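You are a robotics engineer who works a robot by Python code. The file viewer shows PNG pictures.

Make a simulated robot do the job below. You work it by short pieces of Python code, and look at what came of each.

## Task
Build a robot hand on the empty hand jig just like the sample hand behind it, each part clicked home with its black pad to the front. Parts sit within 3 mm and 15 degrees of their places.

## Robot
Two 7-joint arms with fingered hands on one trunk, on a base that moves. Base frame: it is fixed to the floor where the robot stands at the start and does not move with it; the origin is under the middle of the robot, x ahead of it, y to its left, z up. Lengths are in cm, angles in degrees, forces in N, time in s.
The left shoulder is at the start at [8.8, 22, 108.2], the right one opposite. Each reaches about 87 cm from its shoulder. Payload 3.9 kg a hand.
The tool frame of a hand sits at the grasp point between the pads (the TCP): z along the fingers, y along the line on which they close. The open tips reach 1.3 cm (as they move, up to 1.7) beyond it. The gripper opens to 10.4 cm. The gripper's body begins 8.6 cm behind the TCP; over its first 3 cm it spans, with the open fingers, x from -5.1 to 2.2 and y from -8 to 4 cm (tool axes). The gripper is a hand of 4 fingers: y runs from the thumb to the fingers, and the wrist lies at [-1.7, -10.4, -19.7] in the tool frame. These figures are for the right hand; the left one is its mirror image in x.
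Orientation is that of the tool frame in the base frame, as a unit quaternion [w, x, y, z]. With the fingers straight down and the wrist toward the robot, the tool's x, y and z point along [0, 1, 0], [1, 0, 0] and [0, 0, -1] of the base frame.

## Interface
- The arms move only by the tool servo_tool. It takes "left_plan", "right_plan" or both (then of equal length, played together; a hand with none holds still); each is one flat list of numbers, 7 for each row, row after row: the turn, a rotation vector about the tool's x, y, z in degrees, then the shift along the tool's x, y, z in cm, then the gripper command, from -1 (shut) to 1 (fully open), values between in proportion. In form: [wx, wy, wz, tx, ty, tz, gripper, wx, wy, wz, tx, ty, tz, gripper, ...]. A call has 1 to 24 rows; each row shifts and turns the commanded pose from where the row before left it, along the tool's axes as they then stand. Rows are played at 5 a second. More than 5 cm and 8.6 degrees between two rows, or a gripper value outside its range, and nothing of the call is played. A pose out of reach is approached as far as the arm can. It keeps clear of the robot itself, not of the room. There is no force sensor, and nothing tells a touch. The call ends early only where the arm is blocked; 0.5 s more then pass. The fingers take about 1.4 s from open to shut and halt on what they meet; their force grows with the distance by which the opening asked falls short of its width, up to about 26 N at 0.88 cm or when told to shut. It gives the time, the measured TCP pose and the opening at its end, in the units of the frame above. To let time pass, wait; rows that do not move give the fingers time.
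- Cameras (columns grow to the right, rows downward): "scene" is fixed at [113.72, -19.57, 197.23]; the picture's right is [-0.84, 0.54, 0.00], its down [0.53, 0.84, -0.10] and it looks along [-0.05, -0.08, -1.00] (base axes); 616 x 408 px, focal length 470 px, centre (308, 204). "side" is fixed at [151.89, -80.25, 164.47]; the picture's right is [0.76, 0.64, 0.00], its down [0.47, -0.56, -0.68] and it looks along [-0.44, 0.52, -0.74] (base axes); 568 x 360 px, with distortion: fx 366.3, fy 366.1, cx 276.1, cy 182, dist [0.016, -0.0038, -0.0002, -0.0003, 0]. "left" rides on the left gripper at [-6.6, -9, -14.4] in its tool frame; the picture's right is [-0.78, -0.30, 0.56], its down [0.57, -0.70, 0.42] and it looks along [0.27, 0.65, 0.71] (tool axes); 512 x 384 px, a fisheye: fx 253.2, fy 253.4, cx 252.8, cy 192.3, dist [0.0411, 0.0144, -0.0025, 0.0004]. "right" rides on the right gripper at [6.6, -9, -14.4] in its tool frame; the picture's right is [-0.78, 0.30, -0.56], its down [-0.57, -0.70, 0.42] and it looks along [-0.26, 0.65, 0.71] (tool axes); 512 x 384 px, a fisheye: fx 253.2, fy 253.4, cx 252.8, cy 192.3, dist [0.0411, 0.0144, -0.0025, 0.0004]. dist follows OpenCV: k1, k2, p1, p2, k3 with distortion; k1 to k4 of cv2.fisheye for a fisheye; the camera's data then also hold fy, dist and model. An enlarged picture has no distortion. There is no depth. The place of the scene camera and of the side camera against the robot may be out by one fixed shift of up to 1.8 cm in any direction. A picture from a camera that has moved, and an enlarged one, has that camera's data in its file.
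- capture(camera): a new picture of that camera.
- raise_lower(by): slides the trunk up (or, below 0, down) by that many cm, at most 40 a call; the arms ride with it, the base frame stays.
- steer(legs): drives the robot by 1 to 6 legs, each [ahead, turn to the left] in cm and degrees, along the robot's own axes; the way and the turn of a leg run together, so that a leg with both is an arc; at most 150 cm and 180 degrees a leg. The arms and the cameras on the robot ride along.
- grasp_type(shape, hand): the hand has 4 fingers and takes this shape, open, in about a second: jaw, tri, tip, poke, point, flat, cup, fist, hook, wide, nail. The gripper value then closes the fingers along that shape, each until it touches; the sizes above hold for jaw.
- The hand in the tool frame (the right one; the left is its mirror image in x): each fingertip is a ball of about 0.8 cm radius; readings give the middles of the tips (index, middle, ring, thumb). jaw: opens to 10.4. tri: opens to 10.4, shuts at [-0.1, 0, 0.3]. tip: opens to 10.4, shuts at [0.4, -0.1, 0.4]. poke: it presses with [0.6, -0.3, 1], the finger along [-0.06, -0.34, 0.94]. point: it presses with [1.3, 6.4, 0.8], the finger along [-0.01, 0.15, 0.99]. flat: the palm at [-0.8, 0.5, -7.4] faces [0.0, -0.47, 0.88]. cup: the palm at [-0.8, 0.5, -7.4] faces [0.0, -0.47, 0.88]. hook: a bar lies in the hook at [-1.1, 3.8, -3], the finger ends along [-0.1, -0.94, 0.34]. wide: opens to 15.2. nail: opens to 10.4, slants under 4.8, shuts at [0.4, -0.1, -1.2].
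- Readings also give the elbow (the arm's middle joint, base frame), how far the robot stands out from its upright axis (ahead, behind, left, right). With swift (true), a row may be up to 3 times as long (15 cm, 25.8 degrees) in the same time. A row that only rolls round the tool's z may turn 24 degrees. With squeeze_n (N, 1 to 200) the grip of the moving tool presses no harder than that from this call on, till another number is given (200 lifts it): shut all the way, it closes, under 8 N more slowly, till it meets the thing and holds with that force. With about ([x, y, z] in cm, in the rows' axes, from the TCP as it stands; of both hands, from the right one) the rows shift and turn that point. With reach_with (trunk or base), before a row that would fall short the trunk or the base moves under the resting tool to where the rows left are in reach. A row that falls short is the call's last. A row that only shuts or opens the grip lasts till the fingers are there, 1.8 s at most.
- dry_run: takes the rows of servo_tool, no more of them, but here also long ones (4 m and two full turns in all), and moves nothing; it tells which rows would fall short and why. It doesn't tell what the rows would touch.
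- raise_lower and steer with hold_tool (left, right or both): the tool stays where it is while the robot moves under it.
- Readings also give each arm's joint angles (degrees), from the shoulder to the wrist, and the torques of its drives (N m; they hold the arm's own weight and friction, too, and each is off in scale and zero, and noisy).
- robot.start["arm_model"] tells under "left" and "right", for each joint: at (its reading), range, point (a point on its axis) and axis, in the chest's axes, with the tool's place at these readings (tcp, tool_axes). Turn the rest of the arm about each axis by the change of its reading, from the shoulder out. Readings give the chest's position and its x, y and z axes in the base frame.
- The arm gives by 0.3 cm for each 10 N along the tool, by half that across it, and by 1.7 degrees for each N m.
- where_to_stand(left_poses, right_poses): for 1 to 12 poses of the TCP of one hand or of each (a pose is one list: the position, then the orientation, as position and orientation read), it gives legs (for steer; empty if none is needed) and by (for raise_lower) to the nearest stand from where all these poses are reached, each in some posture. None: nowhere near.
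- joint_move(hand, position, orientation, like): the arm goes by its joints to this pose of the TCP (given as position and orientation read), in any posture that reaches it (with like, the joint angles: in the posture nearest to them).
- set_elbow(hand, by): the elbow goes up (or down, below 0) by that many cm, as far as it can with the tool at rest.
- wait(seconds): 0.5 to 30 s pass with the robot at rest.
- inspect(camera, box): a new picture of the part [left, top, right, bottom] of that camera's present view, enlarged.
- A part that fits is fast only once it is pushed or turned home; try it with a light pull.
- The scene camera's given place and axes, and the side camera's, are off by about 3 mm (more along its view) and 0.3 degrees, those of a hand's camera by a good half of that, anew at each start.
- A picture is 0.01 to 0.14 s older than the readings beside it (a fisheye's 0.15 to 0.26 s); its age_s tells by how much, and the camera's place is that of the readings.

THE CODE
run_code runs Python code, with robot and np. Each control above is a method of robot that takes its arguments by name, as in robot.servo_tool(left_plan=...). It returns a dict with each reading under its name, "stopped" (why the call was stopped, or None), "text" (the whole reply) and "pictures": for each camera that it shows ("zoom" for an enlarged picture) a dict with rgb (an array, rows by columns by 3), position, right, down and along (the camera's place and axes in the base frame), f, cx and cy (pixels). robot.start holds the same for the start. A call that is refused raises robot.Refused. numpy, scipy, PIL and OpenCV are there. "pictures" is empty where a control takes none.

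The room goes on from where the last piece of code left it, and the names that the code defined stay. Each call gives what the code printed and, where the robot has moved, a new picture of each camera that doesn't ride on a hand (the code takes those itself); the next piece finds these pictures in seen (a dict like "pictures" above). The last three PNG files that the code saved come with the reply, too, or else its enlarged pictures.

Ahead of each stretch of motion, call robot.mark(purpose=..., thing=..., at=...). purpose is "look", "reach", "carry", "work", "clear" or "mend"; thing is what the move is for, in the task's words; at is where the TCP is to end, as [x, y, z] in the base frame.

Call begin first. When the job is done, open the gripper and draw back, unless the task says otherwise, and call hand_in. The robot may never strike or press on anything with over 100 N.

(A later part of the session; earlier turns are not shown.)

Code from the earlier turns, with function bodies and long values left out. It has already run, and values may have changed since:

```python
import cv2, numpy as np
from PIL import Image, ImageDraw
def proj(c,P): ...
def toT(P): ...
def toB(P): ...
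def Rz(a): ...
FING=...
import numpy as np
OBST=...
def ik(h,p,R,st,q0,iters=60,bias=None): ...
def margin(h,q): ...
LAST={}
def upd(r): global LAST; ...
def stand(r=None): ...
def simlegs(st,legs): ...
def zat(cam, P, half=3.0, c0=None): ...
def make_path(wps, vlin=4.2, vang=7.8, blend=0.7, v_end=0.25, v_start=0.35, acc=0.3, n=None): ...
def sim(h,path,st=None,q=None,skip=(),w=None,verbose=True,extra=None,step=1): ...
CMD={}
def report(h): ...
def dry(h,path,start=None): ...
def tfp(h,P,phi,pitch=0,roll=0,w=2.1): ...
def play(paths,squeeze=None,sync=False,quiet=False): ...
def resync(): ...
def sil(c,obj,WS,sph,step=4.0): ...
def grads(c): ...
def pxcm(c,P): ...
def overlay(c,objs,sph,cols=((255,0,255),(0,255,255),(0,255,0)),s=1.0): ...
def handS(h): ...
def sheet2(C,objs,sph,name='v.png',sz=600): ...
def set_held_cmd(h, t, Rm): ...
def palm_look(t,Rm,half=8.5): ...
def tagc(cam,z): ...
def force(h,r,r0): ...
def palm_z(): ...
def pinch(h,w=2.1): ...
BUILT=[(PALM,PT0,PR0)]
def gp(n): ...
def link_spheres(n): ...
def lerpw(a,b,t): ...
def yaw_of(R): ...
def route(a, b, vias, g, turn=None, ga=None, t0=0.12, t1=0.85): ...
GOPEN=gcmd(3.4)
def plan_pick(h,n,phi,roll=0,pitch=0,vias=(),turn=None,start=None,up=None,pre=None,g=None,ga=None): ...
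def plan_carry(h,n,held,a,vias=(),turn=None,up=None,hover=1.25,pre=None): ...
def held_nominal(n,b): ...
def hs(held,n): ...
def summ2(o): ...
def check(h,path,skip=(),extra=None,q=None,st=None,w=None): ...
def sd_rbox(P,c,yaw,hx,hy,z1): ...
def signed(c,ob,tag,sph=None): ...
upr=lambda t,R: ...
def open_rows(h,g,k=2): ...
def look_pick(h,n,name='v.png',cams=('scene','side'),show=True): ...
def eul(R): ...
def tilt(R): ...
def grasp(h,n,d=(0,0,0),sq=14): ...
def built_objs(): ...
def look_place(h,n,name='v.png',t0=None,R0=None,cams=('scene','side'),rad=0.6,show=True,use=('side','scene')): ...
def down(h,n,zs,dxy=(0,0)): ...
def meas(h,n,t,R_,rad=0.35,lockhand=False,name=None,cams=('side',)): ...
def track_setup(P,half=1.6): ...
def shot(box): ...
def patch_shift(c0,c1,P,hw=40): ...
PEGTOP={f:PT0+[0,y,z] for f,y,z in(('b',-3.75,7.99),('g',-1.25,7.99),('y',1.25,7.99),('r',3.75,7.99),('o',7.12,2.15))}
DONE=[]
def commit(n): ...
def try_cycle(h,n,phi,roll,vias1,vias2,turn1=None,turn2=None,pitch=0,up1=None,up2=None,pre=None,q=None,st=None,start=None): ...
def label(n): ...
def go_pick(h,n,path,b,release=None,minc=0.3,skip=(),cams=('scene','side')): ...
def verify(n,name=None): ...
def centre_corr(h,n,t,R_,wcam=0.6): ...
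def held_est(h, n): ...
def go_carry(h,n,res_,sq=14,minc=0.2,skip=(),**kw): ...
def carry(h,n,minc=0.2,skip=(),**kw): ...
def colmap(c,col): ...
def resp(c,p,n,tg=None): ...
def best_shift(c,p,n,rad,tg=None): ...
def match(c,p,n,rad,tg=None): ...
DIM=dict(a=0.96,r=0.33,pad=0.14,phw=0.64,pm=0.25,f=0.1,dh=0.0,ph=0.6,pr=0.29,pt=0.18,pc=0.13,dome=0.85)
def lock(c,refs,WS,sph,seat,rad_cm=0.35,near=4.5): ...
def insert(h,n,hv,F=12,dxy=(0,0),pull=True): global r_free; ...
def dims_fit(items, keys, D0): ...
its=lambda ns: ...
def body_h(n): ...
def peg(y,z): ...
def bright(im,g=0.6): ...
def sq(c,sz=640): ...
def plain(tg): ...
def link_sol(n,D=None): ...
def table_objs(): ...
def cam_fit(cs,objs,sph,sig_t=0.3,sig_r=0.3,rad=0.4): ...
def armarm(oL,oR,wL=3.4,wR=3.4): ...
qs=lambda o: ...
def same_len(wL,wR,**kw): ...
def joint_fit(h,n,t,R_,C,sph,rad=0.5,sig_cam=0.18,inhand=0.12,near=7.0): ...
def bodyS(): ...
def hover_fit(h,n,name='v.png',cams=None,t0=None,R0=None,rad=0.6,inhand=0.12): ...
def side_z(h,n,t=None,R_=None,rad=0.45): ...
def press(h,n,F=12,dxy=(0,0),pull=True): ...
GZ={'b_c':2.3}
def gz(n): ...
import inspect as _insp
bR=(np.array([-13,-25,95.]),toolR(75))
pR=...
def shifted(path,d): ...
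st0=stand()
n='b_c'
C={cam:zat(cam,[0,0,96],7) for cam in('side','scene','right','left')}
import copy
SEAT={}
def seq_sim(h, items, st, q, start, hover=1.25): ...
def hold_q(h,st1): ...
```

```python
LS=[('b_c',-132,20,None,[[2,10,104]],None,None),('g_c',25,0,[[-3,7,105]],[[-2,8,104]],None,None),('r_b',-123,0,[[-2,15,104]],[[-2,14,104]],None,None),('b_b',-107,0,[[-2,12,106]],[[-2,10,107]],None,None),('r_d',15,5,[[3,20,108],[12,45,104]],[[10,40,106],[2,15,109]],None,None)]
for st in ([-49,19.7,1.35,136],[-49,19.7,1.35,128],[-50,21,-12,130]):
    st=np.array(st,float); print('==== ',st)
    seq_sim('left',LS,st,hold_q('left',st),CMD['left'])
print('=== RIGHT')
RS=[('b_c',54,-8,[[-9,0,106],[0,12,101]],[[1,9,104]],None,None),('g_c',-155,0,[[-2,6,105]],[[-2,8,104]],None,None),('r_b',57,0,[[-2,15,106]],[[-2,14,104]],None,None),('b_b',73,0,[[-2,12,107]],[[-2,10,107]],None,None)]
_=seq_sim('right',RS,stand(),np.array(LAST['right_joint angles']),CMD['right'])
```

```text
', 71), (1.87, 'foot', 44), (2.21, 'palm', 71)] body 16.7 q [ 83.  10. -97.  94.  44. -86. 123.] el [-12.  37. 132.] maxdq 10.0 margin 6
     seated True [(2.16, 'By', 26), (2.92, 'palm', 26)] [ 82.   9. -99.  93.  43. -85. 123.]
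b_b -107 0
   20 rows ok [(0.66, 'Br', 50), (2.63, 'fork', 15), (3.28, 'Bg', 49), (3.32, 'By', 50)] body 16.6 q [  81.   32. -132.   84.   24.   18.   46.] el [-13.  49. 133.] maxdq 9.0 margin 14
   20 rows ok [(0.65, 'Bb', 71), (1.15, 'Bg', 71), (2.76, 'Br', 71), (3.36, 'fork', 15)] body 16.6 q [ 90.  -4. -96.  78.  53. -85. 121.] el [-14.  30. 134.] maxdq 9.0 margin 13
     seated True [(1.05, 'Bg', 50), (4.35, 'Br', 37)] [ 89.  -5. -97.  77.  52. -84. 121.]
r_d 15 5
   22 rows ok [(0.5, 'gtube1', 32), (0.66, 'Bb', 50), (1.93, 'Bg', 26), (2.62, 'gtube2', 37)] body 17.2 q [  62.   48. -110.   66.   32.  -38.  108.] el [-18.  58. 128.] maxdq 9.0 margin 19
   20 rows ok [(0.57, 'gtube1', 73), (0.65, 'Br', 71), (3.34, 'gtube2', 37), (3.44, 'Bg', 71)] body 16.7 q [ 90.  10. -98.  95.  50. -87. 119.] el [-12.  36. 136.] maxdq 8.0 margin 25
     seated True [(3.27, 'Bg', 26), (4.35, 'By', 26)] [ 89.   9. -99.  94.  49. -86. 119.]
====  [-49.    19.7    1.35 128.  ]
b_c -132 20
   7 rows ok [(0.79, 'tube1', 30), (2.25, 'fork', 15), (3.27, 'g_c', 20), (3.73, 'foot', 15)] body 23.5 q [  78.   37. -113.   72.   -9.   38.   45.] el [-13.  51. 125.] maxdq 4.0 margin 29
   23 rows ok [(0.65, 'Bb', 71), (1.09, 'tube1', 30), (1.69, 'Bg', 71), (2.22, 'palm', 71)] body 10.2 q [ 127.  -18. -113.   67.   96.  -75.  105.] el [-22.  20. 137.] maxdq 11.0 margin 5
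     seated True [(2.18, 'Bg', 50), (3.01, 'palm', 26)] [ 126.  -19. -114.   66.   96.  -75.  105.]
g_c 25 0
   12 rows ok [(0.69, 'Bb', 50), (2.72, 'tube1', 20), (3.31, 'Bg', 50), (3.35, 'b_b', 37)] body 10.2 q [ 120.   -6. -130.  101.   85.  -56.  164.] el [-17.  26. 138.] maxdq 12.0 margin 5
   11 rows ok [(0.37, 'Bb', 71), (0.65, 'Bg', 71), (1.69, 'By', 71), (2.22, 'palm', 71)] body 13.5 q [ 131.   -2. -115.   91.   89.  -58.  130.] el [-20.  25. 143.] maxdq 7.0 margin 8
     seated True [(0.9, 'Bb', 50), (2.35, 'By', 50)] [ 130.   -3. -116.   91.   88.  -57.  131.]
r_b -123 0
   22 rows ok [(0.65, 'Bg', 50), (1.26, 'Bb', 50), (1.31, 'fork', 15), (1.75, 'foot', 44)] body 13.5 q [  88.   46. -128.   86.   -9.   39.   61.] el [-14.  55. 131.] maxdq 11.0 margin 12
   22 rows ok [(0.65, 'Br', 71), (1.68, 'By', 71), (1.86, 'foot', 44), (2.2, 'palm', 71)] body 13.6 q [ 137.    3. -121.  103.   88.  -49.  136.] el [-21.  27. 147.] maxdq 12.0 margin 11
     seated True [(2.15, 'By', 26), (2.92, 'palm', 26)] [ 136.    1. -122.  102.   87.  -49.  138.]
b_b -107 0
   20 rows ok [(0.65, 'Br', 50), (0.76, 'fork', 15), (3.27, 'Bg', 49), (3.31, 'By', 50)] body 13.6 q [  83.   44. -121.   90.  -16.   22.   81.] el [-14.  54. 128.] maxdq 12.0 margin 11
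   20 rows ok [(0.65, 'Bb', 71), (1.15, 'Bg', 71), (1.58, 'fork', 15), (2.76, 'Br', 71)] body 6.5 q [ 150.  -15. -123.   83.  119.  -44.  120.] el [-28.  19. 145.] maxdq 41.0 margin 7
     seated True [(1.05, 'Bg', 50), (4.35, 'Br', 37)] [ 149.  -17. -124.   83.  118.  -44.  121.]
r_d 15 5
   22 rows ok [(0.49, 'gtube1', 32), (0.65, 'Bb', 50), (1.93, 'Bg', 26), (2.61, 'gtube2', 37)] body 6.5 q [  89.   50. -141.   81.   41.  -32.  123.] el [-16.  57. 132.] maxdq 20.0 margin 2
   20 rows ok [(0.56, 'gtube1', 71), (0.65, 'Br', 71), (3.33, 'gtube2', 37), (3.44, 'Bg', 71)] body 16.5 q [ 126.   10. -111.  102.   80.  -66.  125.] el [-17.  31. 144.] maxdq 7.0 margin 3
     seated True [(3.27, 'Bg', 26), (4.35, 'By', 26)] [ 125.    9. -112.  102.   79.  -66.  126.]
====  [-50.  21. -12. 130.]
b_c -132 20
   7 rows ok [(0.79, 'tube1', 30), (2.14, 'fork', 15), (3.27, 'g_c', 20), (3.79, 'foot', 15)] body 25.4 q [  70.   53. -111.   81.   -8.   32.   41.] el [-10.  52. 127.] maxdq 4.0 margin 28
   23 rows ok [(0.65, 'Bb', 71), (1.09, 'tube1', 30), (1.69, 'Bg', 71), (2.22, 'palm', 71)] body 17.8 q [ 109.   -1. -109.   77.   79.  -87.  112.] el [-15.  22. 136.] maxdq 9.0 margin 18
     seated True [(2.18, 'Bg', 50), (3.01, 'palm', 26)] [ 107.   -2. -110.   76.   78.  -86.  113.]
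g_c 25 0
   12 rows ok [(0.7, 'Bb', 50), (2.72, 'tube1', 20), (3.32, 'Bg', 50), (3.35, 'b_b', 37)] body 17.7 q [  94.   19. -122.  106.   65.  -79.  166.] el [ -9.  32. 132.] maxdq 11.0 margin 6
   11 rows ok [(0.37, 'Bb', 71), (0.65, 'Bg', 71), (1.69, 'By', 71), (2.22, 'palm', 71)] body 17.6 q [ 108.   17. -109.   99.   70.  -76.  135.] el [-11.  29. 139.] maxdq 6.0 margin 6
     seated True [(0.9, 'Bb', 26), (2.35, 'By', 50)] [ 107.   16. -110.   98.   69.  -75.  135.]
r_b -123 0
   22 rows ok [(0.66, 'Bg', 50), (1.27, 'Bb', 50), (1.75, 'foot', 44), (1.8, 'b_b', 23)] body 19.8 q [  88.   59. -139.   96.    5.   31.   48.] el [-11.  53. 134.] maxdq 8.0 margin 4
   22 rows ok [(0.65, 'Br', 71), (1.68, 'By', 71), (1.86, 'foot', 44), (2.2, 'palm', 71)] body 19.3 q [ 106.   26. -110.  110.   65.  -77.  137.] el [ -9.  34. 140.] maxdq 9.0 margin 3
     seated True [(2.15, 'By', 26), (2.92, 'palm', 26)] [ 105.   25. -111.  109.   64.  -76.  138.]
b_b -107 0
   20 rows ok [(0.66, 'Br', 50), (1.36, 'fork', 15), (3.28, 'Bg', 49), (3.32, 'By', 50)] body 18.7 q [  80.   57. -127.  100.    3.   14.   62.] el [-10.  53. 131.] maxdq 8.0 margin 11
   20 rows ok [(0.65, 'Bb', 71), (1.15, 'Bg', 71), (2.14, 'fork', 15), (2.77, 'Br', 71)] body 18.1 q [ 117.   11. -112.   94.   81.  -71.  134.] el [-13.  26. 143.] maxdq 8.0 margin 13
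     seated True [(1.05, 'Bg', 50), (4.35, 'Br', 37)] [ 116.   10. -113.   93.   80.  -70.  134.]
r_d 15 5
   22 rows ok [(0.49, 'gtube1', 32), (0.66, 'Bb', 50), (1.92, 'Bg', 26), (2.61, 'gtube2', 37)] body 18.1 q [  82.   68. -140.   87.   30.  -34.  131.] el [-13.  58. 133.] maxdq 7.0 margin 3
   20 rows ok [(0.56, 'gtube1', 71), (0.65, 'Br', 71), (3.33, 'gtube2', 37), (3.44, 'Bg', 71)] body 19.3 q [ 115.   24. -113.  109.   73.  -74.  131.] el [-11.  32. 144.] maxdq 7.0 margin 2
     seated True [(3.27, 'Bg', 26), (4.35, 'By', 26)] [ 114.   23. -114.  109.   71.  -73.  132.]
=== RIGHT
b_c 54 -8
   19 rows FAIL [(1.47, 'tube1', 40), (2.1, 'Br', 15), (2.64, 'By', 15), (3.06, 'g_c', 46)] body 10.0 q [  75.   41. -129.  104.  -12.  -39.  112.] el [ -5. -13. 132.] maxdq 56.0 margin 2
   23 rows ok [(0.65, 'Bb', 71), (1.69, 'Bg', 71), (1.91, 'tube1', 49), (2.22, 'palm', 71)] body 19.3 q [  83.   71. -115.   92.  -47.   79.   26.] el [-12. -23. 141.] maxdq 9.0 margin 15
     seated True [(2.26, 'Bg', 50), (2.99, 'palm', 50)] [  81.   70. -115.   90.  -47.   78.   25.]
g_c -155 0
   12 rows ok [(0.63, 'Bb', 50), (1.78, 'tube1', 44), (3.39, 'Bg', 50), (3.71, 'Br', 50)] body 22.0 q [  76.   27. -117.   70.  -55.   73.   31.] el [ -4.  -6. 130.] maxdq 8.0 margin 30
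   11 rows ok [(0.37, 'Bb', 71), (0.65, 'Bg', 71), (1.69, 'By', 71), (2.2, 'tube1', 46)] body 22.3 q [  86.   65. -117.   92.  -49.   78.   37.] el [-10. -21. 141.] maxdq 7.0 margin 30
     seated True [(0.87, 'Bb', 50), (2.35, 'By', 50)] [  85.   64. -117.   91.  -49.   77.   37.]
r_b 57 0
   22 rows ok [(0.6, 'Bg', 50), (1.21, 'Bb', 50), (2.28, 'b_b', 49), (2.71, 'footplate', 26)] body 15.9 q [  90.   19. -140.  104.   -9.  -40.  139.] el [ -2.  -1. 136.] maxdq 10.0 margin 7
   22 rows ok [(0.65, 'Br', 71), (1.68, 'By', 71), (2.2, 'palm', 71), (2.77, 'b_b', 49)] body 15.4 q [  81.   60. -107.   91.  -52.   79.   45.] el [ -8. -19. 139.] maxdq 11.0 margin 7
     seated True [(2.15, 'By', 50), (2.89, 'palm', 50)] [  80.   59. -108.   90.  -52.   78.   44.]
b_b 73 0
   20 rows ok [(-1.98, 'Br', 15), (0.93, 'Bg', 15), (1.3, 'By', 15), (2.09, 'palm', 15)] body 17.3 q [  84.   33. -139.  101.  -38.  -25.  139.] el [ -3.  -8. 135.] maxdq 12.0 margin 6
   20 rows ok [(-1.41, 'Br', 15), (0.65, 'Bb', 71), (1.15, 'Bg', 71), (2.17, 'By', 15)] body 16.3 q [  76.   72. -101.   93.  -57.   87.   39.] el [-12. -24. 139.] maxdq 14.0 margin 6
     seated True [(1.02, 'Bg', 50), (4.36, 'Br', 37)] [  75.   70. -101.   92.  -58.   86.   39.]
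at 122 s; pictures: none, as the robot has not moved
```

```python
def asnow(path,st1):
    st0=stand(); D=Rz(st0[2]-st1[2]); o0=np.array([st0[0],st0[1],st0[3]]); o1=np.array([st1[0],st1[1],st1[3]])
    return [(D@(p-o1)+o0,D@R,g) for p,R,g in path]
for legs in ([[-8,0]],[[-8,-8]]):
    st=np.r_[simlegs(stand(),legs),stand()[3]]; print('==== ',st.round(1))
    q,s_,allp=seq_sim('left',LS[:2],st,hold_q('left',st),CMD['left'])
    print(dry('left',asnow(allp[:30],st),CMD['left']), dry('left',asnow(allp,st),CMD['left']))
    if legs[0][1]: seq_sim('left',LS[2:],st,q,s_)
print({k:v for k,v in LAST.items() if 'out' in k or 'base' in k})
```

```text
====  [-49.   19.7   1.3 136.3]
b_c -132 20
   7 rows ok [(0.79, 'tube1', 30), (2.09, 'fork', 15), (3.27, 'g_c', 20), (3.91, 'foot', 15)] body 21.2 q [  67.   27. -113.   56.   -7.   40.   37.] el [-14.  48. 127.] maxdq 6.0 margin 31
   23 rows ok [(0.66, 'Bb', 71), (1.09, 'tube1', 30), (1.7, 'Bg', 71), (2.22, 'palm', 71)] body 13.3 q [  95.  -21. -105.   56.   63.  -87.  103.] el [-19.  23. 134.] maxdq 10.0 margin 2
     seated False [(2.17, 'Bg', 50), (3.03, 'palm', 26)] [  86.  -21. -101.   54.   52.  -90.  100.]
g_c 25 0
   12 rows ok [(0.7, 'Bb', 50), (2.72, 'tube1', 20), (3.32, 'Bg', 50), (3.35, 'b_b', 37)] body 13.4 q [  65.    8. -106.   85.   37.  -91.  145.] el [-16.  39. 123.] maxdq 13.0 margin 3
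   11 rows ok [(0.37, 'Bb', 71), (0.65, 'Bg', 71), (1.7, 'By', 71), (2.22, 'palm', 71)] body 14.8 q [ 82.  -0. -95.  82.  44. -87. 119.] el [-14.  33. 131.] maxdq 6.0 margin 16
     seated True [(0.9, 'Bb', 26), (2.36, 'By', 50)] [ 81.  -1. -96.  81.  43. -86. 120.]
left hand would fall short: row 23, 24 (row 23: the arm would meet the robot's body; short by 2.2 cm and 5.0 degrees; no clear posture reaches the last pose from here; it does with the tool turned by [0.0, -14.0, -5.0] degrees about the base axes; with reach_with the robot looks for a place from which the rows are in reach)
left hand would fall short: row 13, 14 (row 13: the arm would meet the robot's body; short by 1.0 cm and 5.0 degrees; another posture of the arm reaches the last pose; with reach_with the robot looks for a place from which the rows are in reach)
False False
====  [-49.   20.3  -6.7 136.3]
b_c -132 20
   7 rows ok [(0.79, 'tube1', 30), (2.08, 'fork', 15), (3.27, 'g_c', 20), (3.94, 'foot', 15)] body 23.0 q [  64.   40. -111.   67.   -8.   35.   36.] el [-12.  50. 128.] maxdq 6.0 margin 32
   23 rows ok [(0.65, 'Bb', 71), (1.09, 'tube1', 30), (1.69, 'Bg', 71), (2.22, 'palm', 71)] body 16.9 q [  88.   -9. -100.   66.   56.  -94.  107.] el [-15.  24. 132.] maxdq 10.0 margin 14
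     seated True [(2.18, 'Bg', 50), (3.01, 'palm', 26)] [  87.  -11. -102.   64.   55.  -93.  107.]
g_c 25 0
   12 rows ok [(0.69, 'Bb', 50), (2.72, 'tube1', 20), (3.31, 'Bg', 50), (3.35, 'b_b', 37)] body 16.3 q [  66.   16. -108.   92.   41.  -91.  152.] el [-12.  38. 125.] maxdq 11.0 margin 11
   11 rows ok [(0.37, 'Bb', 71), (0.65, 'Bg', 71), (1.69, 'By', 71), (2.22, 'palm', 71)] body 16.2 q [ 83.   9. -97.  90.  47. -88. 126.] el [-10.  32. 133.] maxdq 6.0 margin 16
     seated True [(0.9, 'Bb', 26), (2.36, 'By', 50)] [ 82.   8. -98.  88.  46. -87. 126.]
True True
r_b -123 0
   22 rows ok [(1.75, 'foot', 44), (1.8, 'b_b', 23), (2.39, 'fork', 15), (2.52, 'footplate', 47)] body 18.5 q [  82.   45. -139.   86.   15.   31.   39.] el [-10.  51. 136.] maxdq 9.0 margin 6
   22 rows ok [(0.65, 'Br', 71), (1.68, 'By', 71), (1.87, 'foot', 44), (2.2, 'palm', 71)] body 17.8 q [ 77.  19. -95. 100.  40. -91. 125.] el [-10.  38. 131.] maxdq 9.0 margin 5
     seated True [(2.16, 'By', 26), (2.92, 'palm', 26)] [ 76.  18. -96.  99.  39. -90. 125.]
b_b -107 0
   20 rows ok [(0.66, 'Br', 50), (2.03, 'g_c', 20), (2.2, 'b_c', 37), (2.82, 'fork', 15)] body 17.4 q [  76.   44. -128.   91.   21.   13.   44.] el [-11.  51. 133.] maxdq 9.0 margin 16
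   20 rows ok [(2.49, 'g_c', 20), (2.71, 'b_c', 37), (2.76, 'Br', 71), (3.54, 'fork', 15)] body 18.4 q [ 84.   5. -94.  85.  49. -90. 124.] el [-11.  30. 133.] maxdq 9.0 margin 15
     seated True [(4.05, 'Bg', 26), (4.35, 'Br', 37)] [ 83.   4. -95.  84.  48. -89. 124.]
r_d 15 5
   22 rows ok [(0.5, 'gtube1', 32), (0.66, 'Bb', 50), (2.61, 'gtube2', 37), (3.46, 'fork', 15)] body 19.3 q [  56.   60. -106.   74.   27.  -39.  113.] el [-17.  60. 129.] maxdq 9.0 margin 19
   20 rows ok [(0.57, 'gtube1', 73), (0.65, 'Br', 71), (3.34, 'gtube2', 37), (4.0, 'fork', 15)] body 18.5 q [ 84.  18. -96. 101.  46. -92. 121.] el [ -9.  36. 134.] maxdq 8.0 margin 19
     seated True [(4.35, 'By', 26), (5.37, 'palm', 26)] [ 83.  18. -97. 100.  45. -91. 121.]
{"right joints allow a turn about the tool's z of": [40.0, -230.0], 'stands out': [51.7, 24.1, 46.7, 61.7]}
at 122 s; pictures: scene, side
```

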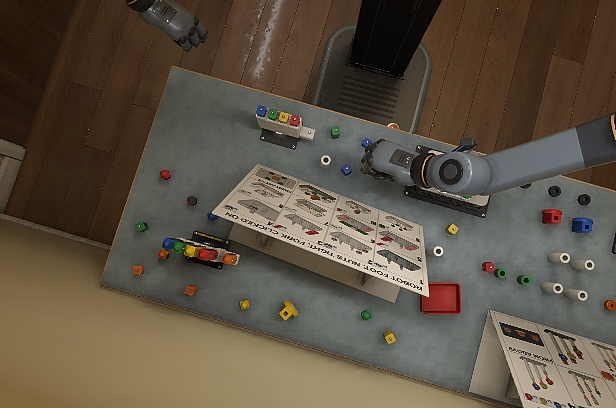

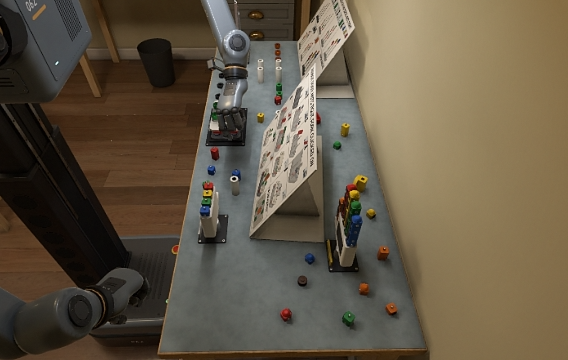

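```python
print('start was at',toT(np.zeros(3)).round(1))
legs=[[-8,-10]]; st=np.r_[simlegs(stand(),legs),stand()[3]]
qR=hold_q('right',st); print('right',qR.round(),margin('right',qR))
n='b_c'; b=tfp('left',gp(n),-132,0,20)
robot.mark(purpose='reach',thing=label(n),at=list(toB(b[0])))
r=upd(robot.steer(legs=legs,hold_tool='both')); print(r['stopped'],r.get('cut short')); resync(); report('left'); report('right')
pL=make_path(route(CMD['left'],b,[b[0]+[0,1,6]],GOPEN),blend=0.9,v_end=0.15,acc=0.22,v_start=0.3)
o,s=check('left',pL,skip=(n,'table'))
hd=held_nominal(n,b); p2,bb=plan_carry('left',n,hd,b,vias=[[2,10,104]],up=[0,1,8])
p2=p2+[(bb[0]-[0,0,2],bb[1],-1)]
o2,s2=check('left',p2,skip=(n,'table','Bb','Bg','palm'),extra=hs(hd,n),q=o[-1][1],w=2.1)
print(dry('left',pL+p2,CMD['left']))
C={cam:zat(cam,[0,0,96],7) for cam in('side','scene','right','left')}
for c in C.values(): c['rgb']=bright(c['rgb'],0.72)
sheet2(C,[BUILT],bodyS(),'v.png',sz=470)
```

```text
start was at [-47.4 105.    0. ]
right [  53.   90. -104.   85.  -21.   49.   54.] 43.008084106643835
None None
t=124.8 left p [ 5.35 23.79 98.47] err (array([0., 0., 0.]), array([0., 0., 0.])) w 3.55 q [  77.   63. -116.   92.  -11.   28.   53.] el [-13.  57. 138.] st [-48.74  20.21  -8.61 136.27] [(8.39, 'foot', 47), (8.62, 'b_c', 26), (9.63, 'tube1', 26)]
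t=124.8 right p [-12.83 -24.93  94.97] err (array([0., 0., 0.]), array([0., 0., 0.])) w 3.46 q [  57.   90. -108.   86.  -19.   48.   54.] el [-39. -32. 138.] st [-48.74  20.21  -8.61 136.27] [(9.53, 'table', 26), (18.61, 'palm', 20), (18.92, 'Bb', 20)]
   7 rows ok [(0.79, 'tube1', 30), (2.08, 'fork', 15), (3.27, 'g_c', 20), (3.95, 'foot', 15)] body 23.5 q [  63.   43. -110.   70.   -8.   33.   36.] el [-11.  50. 128.] maxdq 5.0 margin 32
   24 rows ok [(1.19, 'tube1', 30), (2.63, 'fork', 15), (2.64, 'Br', 71), (2.75, 'By', 71)] body 17.1 q [  84.   -8. -101.   66.   53.  -95.  108.] el [-14.  23. 131.] maxdq 10.0 margin 15
True
at 125 s; pictures: scene, side, v.png
```

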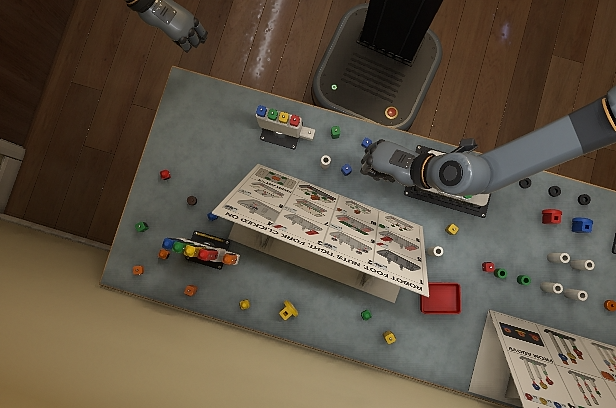

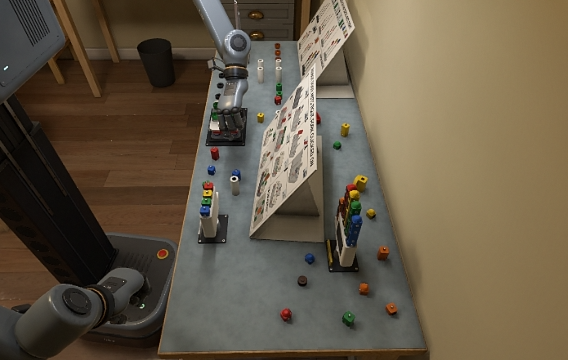

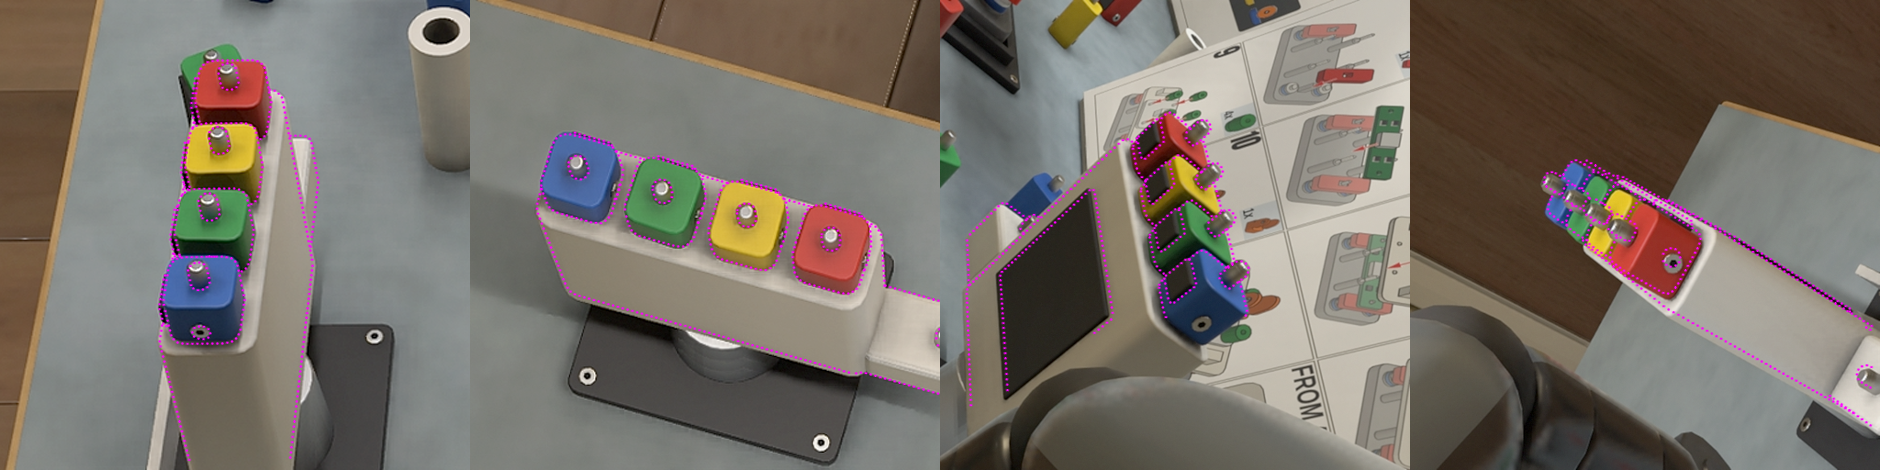

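```python
res_=go_pick('left',n,pL,b,cams=('scene','side','right'))
```

```text
7 rows ok [(0.79, 'tube1', 30), (2.08, 'fork', 15), (3.27, 'g_c', 20), (3.95, 'foot', 15)] body 23.5 q [  63.   43. -110.   70.   -8.   33.   36.] el [-11.  50. 128.] maxdq 5.0 margin 32
t=126.6 left p [ 5.44 17.56 88.06] err (array([ 0.22, -0.09,  0.  ]), array([-0.32,  0.18,  0.29])) w 3.55 q [  63.   43. -109.   70.   -9.   33.   36.] el [-11.  50. 128.] st [-48.67  20.22  -8.59 136.27] [(0.4, 'b_c', 26), (0.71, 'tube1', 30), (1.56, 'table', 50)]
hand cam: link off map [0.02 0.23] yaw 52.5/53.7 [(('left', 310, 0.92), 0.1)] tips in link frame [[-2.55, -0.22, 2.69], [2.36, -0.38, 2.55]]
at 127 s; pictures: scene, side, v.png
```

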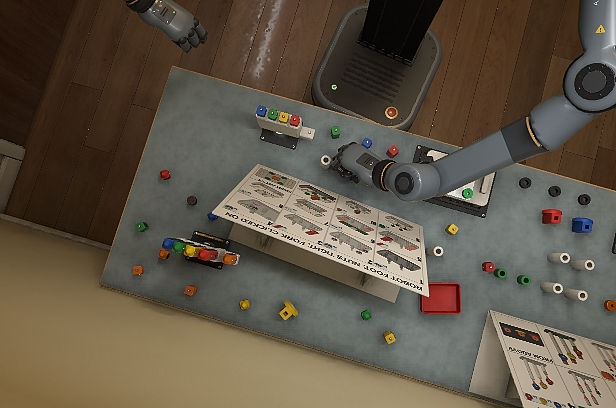

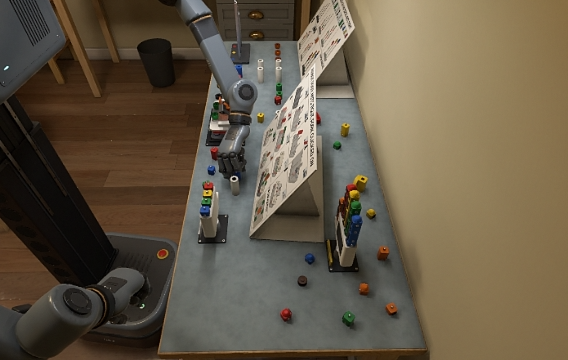

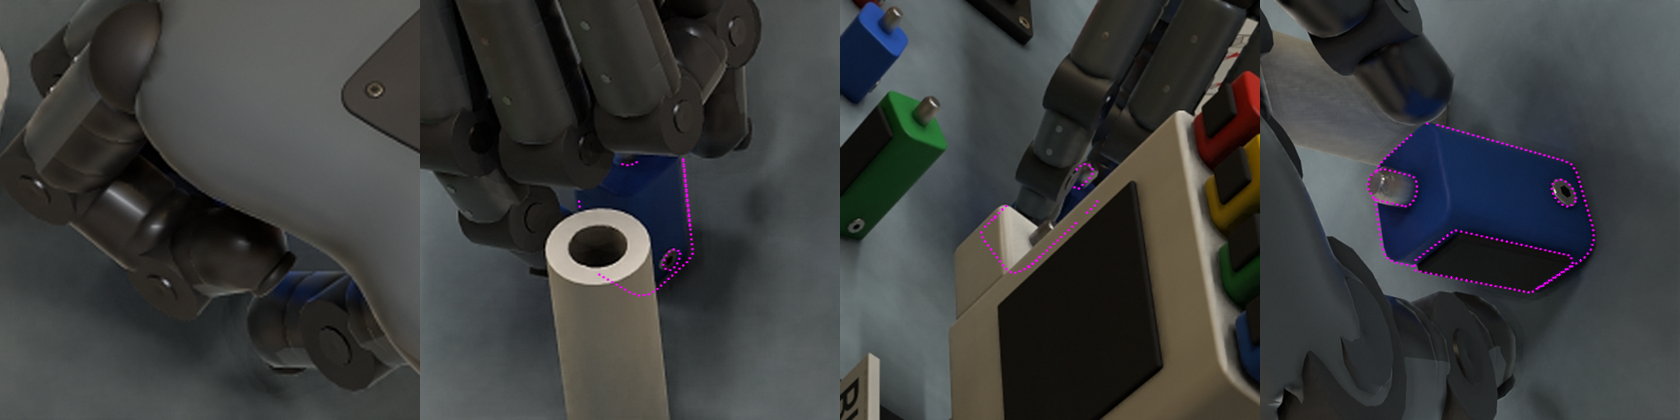

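```python
print(centre_corr('left',n,*res_))
hv=go_carry('left',n,res_,vias=[[2,10,105]],up=[0,1,8])
```

```text
[-0.2   0.23  0.  ]
closed w 1.93 tips [[-0.8, 1.46, 0.46], [0.1, -1.81, 0.22]] link [ 5.32 18.   85.36] [-0.7 -2.4 47.1] [(('left', 208, 0.9), 0.08)] tips in link frame [[-1.57, 0.31, 2.25], [1.83, 0.28, 2.28]]
   23 rows ok [(0.66, 'Bb', 71), (1.47, 'tube1', 30), (1.69, 'Bg', 71), (2.22, 'palm', 71)] body 16.1 q [ 86. -12. -99.  60.  56. -99. 108.] el [-15.  22. 131.] maxdq 10.0 margin 11
t=133.3 left p [ -0.03  -3.62 102.49] err (array([0.2 , 0.09, 0.  ]), array([0.19, 0.31, 0.04])) w 1.9 q [  85.  -11.  -98.   60.   55. -100.  107.] el [-15.  22. 131.] st [-48.74  20.32  -8.58 136.3 ] [(2.64, 'Bb', 50), (3.39, 'Bg', 50), (4.13, 'palm', 50)]
tips [-0.8, 1.46, 0.46] [0.03, -1.64, 0.26]
link - seat [ 0.25 -0.16  1.63] by cmd [-0.   0.   1.4] cam shift {'left': array([-0.12,  0.03,  0.29]), 'right': array([-0.07,  0.11, -0.04])} tilt x,y / yaw [  1.1  -0.4 179.1] 
   [('si-l', 119, 0.76, 0.23), ('le-l', 144, 0.97, 0.18), ('le-r', 158, 0.97, 0.16), ('ri-l', 154, 0.92, 0.13), ('ri-r', 319, 0.92, 0.18)] tips in link [[-1.34, 0.03, 2.26], [1.87, 0.0, 2.33]]
at 133 s; pictures: scene, side, v.png
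```

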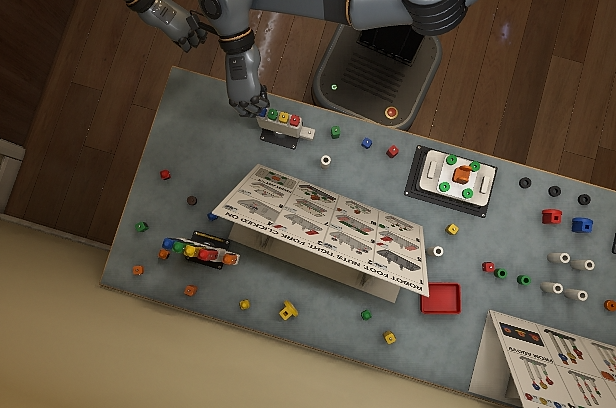

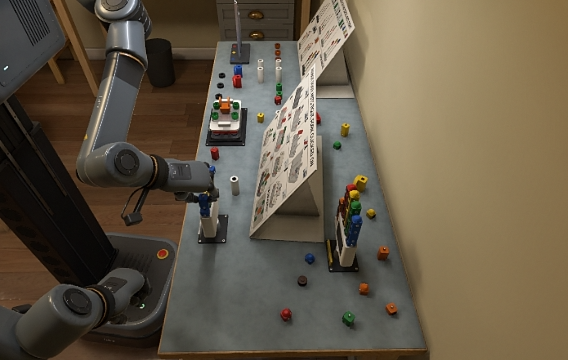

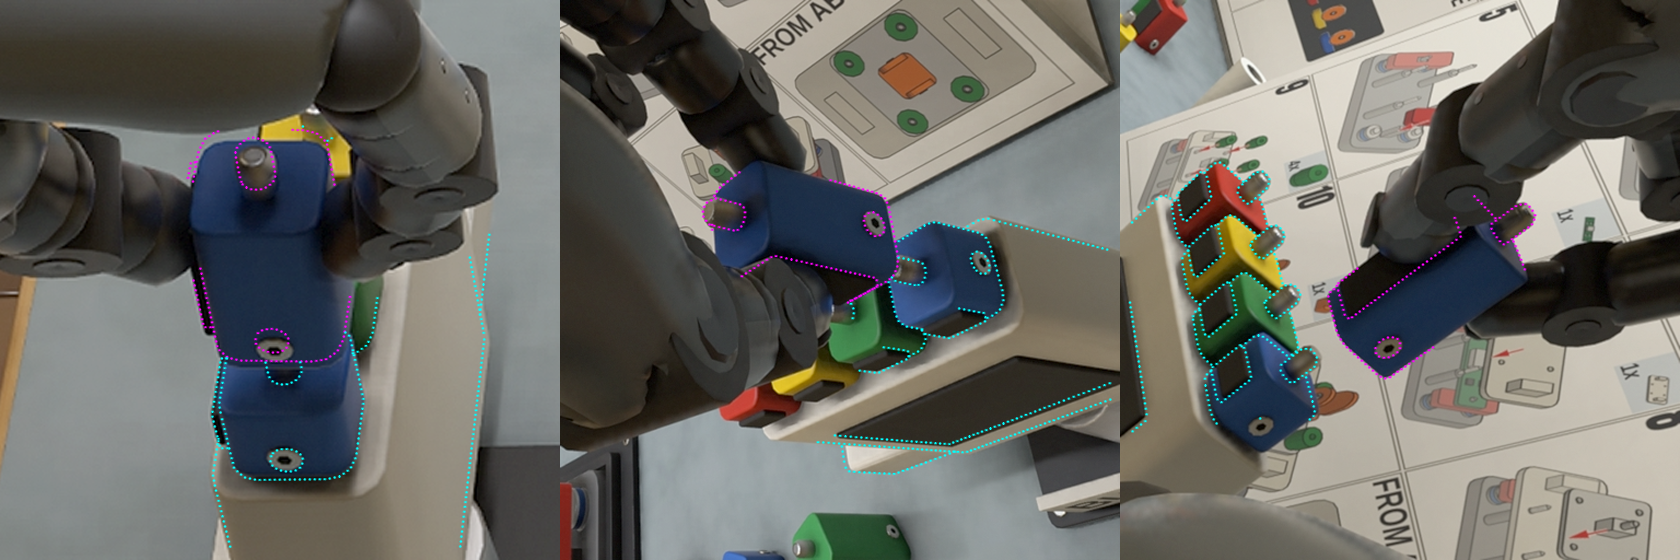

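```python
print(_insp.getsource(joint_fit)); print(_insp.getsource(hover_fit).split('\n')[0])
hv2=hover_fit('left',n,t0=hv[0]-[0,0,.1],R0=hv[1]); hv3=hover_fit('left',n,t0=hv[0]-[0,0,.15],R0=hv[1],cams=('side','right'),name='w.png')
```

```text
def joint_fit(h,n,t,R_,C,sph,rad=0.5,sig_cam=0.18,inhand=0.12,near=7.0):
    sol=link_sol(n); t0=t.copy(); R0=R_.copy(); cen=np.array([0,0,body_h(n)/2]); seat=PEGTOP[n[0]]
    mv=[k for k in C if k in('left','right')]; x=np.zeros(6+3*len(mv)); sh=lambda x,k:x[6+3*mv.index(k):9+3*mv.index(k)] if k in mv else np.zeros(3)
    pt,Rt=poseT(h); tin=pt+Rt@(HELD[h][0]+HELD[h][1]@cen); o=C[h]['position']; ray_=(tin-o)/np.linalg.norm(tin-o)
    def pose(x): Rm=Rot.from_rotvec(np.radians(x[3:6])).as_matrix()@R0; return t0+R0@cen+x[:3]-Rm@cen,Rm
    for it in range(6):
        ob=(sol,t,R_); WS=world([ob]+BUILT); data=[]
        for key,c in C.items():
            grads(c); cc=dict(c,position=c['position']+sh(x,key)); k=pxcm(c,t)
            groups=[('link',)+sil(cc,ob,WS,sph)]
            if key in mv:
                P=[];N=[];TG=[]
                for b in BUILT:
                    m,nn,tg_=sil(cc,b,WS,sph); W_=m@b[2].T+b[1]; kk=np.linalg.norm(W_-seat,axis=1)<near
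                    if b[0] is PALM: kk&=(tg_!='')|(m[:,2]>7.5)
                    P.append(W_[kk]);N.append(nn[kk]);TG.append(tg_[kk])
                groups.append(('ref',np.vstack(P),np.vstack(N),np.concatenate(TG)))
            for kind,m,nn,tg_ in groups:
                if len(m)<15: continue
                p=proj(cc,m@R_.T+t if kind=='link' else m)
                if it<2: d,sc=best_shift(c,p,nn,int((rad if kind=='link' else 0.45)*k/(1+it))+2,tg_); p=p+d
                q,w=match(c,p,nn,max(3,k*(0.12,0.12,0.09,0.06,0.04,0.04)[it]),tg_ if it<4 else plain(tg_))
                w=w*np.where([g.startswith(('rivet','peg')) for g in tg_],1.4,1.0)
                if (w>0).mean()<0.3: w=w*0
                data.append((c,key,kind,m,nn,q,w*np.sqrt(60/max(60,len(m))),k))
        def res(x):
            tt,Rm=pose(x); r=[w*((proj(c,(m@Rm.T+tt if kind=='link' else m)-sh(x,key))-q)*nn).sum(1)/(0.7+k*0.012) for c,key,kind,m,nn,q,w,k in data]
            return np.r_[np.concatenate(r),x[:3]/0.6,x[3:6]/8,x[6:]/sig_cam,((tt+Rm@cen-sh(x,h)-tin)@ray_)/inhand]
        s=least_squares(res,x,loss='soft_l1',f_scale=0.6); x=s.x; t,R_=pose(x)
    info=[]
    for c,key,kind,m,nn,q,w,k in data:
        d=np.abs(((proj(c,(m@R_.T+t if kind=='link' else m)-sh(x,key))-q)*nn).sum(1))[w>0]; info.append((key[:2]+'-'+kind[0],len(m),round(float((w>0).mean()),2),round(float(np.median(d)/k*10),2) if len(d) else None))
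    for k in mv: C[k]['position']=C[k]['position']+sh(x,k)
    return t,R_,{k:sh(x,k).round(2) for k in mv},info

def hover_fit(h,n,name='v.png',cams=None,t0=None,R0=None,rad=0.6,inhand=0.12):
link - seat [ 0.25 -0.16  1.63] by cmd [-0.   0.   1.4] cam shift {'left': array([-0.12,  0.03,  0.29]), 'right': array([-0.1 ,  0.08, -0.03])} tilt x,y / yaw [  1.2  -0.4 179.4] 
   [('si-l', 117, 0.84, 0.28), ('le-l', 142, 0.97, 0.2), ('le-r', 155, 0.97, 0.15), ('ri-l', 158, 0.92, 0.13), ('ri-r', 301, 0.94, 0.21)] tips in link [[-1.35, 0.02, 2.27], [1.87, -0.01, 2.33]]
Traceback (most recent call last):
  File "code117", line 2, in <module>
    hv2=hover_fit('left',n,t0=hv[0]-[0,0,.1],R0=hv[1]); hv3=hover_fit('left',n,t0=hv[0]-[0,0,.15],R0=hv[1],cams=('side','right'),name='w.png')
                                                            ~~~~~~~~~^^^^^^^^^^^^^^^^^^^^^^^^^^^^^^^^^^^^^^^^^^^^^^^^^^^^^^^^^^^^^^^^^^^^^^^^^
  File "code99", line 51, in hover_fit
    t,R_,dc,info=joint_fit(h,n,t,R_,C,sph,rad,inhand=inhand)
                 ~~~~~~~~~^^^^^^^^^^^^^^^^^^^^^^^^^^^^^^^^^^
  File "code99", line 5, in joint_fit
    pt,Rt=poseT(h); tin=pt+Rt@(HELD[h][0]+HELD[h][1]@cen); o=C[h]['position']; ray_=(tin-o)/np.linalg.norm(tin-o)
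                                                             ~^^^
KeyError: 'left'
at 133 s; pictures: v.png
```

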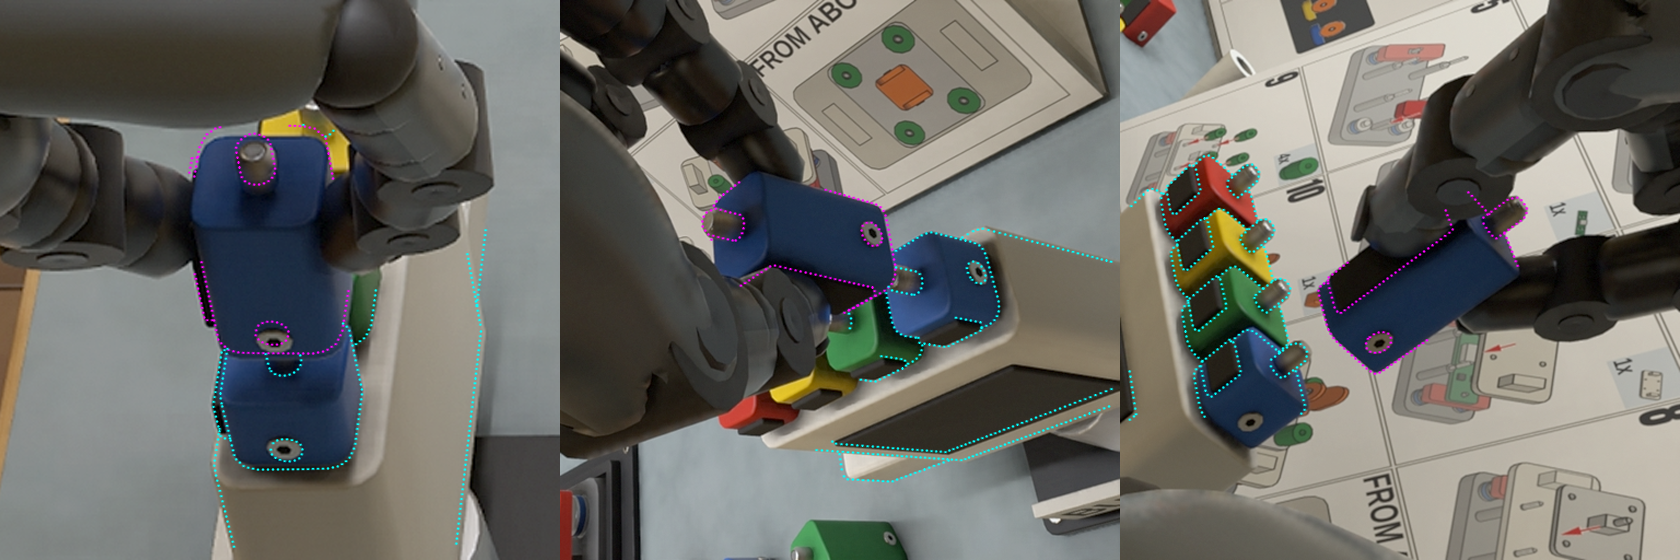

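```python
def rivets(n,t,R_,C,ref):
    # centre of the -Y rivet on the held link and on the link below, in each view
    out=[]; ims=[]
    for k,c in C.items():
        row=[]
        for (tt,RR) in((t,R_),ref):
            P=tt+RR@np.array([0,1.0,0.59]); u,v=proj(c,P)[0]; kk=pxcm(c,P); r=int(0.55*kk)
            im=c['rgb'][int(v)-r:int(v)+r,int(u)-r:int(u)+r].astype(float)
            sat=(im.max(2)-im.min(2))/(im.max(2)+8); m=(sat<0.35).astype(np.uint8)
            nl,lab,stt,cen=cv2.connectedComponentsWithStats(m); j=1+np.argmin([np.hypot(*(cen[i]-r)) if stt[i,4]>0.05*kk*kk else 999 for i in range(1,nl)])
            cnt=max(cv2.findContours((lab==j).astype(np.uint8),cv2.RETR_EXTERNAL,cv2.CHAIN_APPROX_NONE)[0],key=len); e=cv2.fitEllipse(cnt)
            q=np.array(e[0])+[int(u)-r,int(v)-r]; row.append((P,q-[u,v],kk)); vis=bright(im.astype(np.uint8),.7).copy(); cv2.ellipse(vis,e,(255,0,255),1); ims.append(cv2.resize(vis,(200,200)))
        out.append((k,c,row))
    Image.fromarray(np.hstack(ims)).save('w.png')
    A=[];B=[]
    for k,c,row in out:
        P=row[0][0]; J=np.array([(proj(c,P+e*0.01)[0]-proj(c,P)[0])/0.01 for e in np.eye(3)]).T/row[0][2]
        d=row[0][1]/row[0][2]-row[1][1]/row[1][2]; print(k,'link',(row[0][1]/row[0][2]).round(2),'ref',(row[1][1]/row[1][2]).round(2),'view',((P-c['position'])/np.linalg.norm(P-c['position'])).round(2)); A.append(J);B.append(d)
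    A=np.vstack(A);B=np.concatenate(B); x=np.linalg.lstsq(A,B,rcond=None)[0]; print('shift',x.round(2),'res',(B-A@x).round(2),'sv',np.linalg.svd(A)[1].round(2)); return x
C={cam:zat(cam,hv[0]+[0,0,.7],4.6 if cam!='side' else 3.6) for cam in('side','left','right')}
x=rivets(n,hv[0],hv[1],C,BUILT[1][1:])
print(DIM)
```

```text
side link [0.04 0.13] ref [-0.03 -0.03] view [-0.18  0.61 -0.77]
left link [ 0.21 -0.07] ref [ 0.21 -0.07] view [ 0.41  0.64 -0.64]
right link [0.12 0.08] ref [0.17 0.04] view [ 0.61  0.76 -0.24]
shift [ 0.03 -0.01 -0.07] res [ 0.03  0.1  -0.07  0.02 -0.   -0.04] sv [1.78 1.66 0.75]
{'a': 0.98, 'r': 0.42, 'pad': 0.15, 'phw': 0.565, 'pm': 0.36, 'f': 0.1, 'dh': 0.0, 'ph': 0.7, 'pr': 0.26, 'pt': 0.17, 'pc': 0.13, 'dome': 0.63, 'rz': np.float64(0.5951988939348996), 'rr': np.float64(0.24104845927831123), 'rt': 0.05}
at 133 s; pictures: w.png
```

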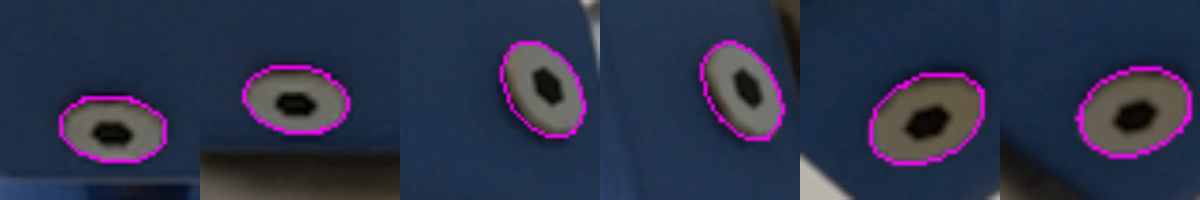

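```python
ok=insert('left',n,(hv[0]+[0.03,-0.03,-0.07],hv[1]))
```

```text
on peg: force [-1.8 -0.3 -1. ] lag [ 0.33  0.05 -0.02]
pressed: force [ -2.   -0.8 -14.2] lag [ 0.39 -0.23  0.75] tips [-0.83, 1.51, 0.36] [0.03, -1.64, 0.26]
   side: link - seat [-0.    0.    0.01] [  0.6  -0.  181.6] [(('side', 118, 0.89), 0.24)]
pulled at 0.35: force [-1.6 -1.   6.7] lag [ 0.34 -0.07 -0.14] link moved [ 0.05 -0.   -0.02] [ -0.7   0.  180. ]
CLICKED
at 137 s; pictures: scene, side, w.png
```

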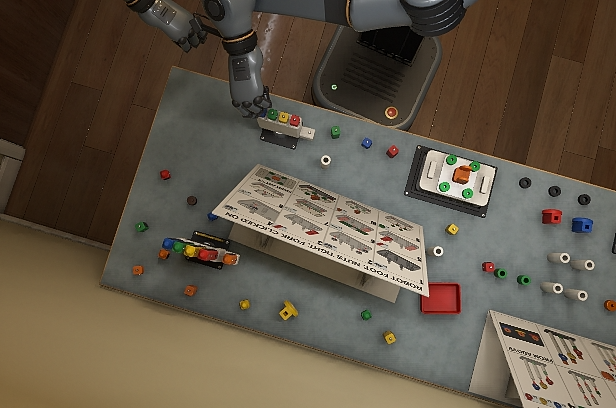

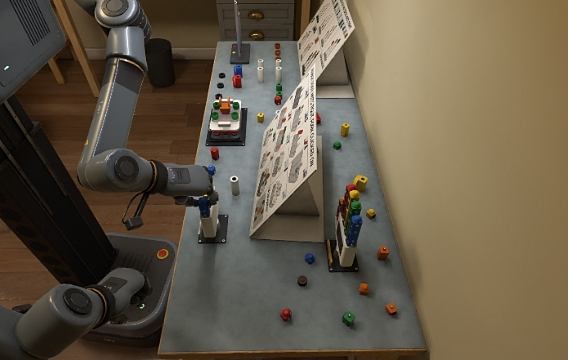

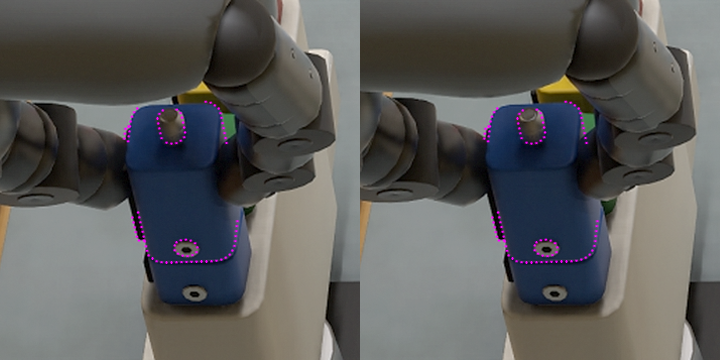

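```python
commit('b_c'); n='g_c'; GZ[n]=2.9
path,b=try_cycle('left',n,25,0,[[-2,7,106]],[[-2,8,104]],up1=[0,0,4.5],up2=[0,0,8])
res_=go_pick('left',n,path,b,release='b_c',cams=('scene','side','right'))
verify('b_c')
```

```text
g_c phi 25 roll 0
   12 rows ok [(0.46, 'Bb', 26), (2.75, 'tube1', 20), (3.38, 'Bg', 26), (3.67, 'b_b', 37)] body 16.2 q [  62.   19. -103.   94.   36.  -95.  150.] el [-11.  39. 123.] maxdq 13.0 margin 4
   11 rows ok [(0.37, 'Bb', 71), (0.65, 'Bg', 71), (1.69, 'By', 71), (2.22, 'palm', 71)] body 16.1 q [ 79.  12. -93.  92.  43. -92. 125.] el [ -9.  33. 131.] maxdq 5.0 margin 11
   12 rows ok [(0.46, 'Bb', 26), (2.75, 'tube1', 20), (3.38, 'Bg', 26), (3.67, 'b_b', 37)] body 16.2 q [  62.   19. -103.   94.   36.  -95.  150.] el [-11.  39. 123.] maxdq 13.0 margin 4
t=141.0 left p [-2.72 13.16 88.38] err (array([ 0.38,  0.01, -0.01]), array([-0.05,  0.34,  0.24])) w 3.51 q [  68.   18. -108.   95.   42.  -92.  154.] el [-10.  38. 125.] st [-48.72  20.25  -8.59 136.19] [(0.31, 'g_c', 50), (2.01, 'table', 50), (2.54, 'tube1', 20)]
hand cam: link off map [ 0.22 -0.11] yaw -153.8/-154.7 [(('left', 275, 0.87), 0.13)] tips in link frame [[-2.8, -0.03, 3.12], [2.42, 0.13, 3.18]]
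verify b_c [ 0.03 -0.02  0.1 ] [ -0.5  -0.1 181.9] [(('scene', 173, 0.68), 0.17), (('side', 190, 0.89), 0.12)]
at 141 s; pictures: scene, side, v.png
```

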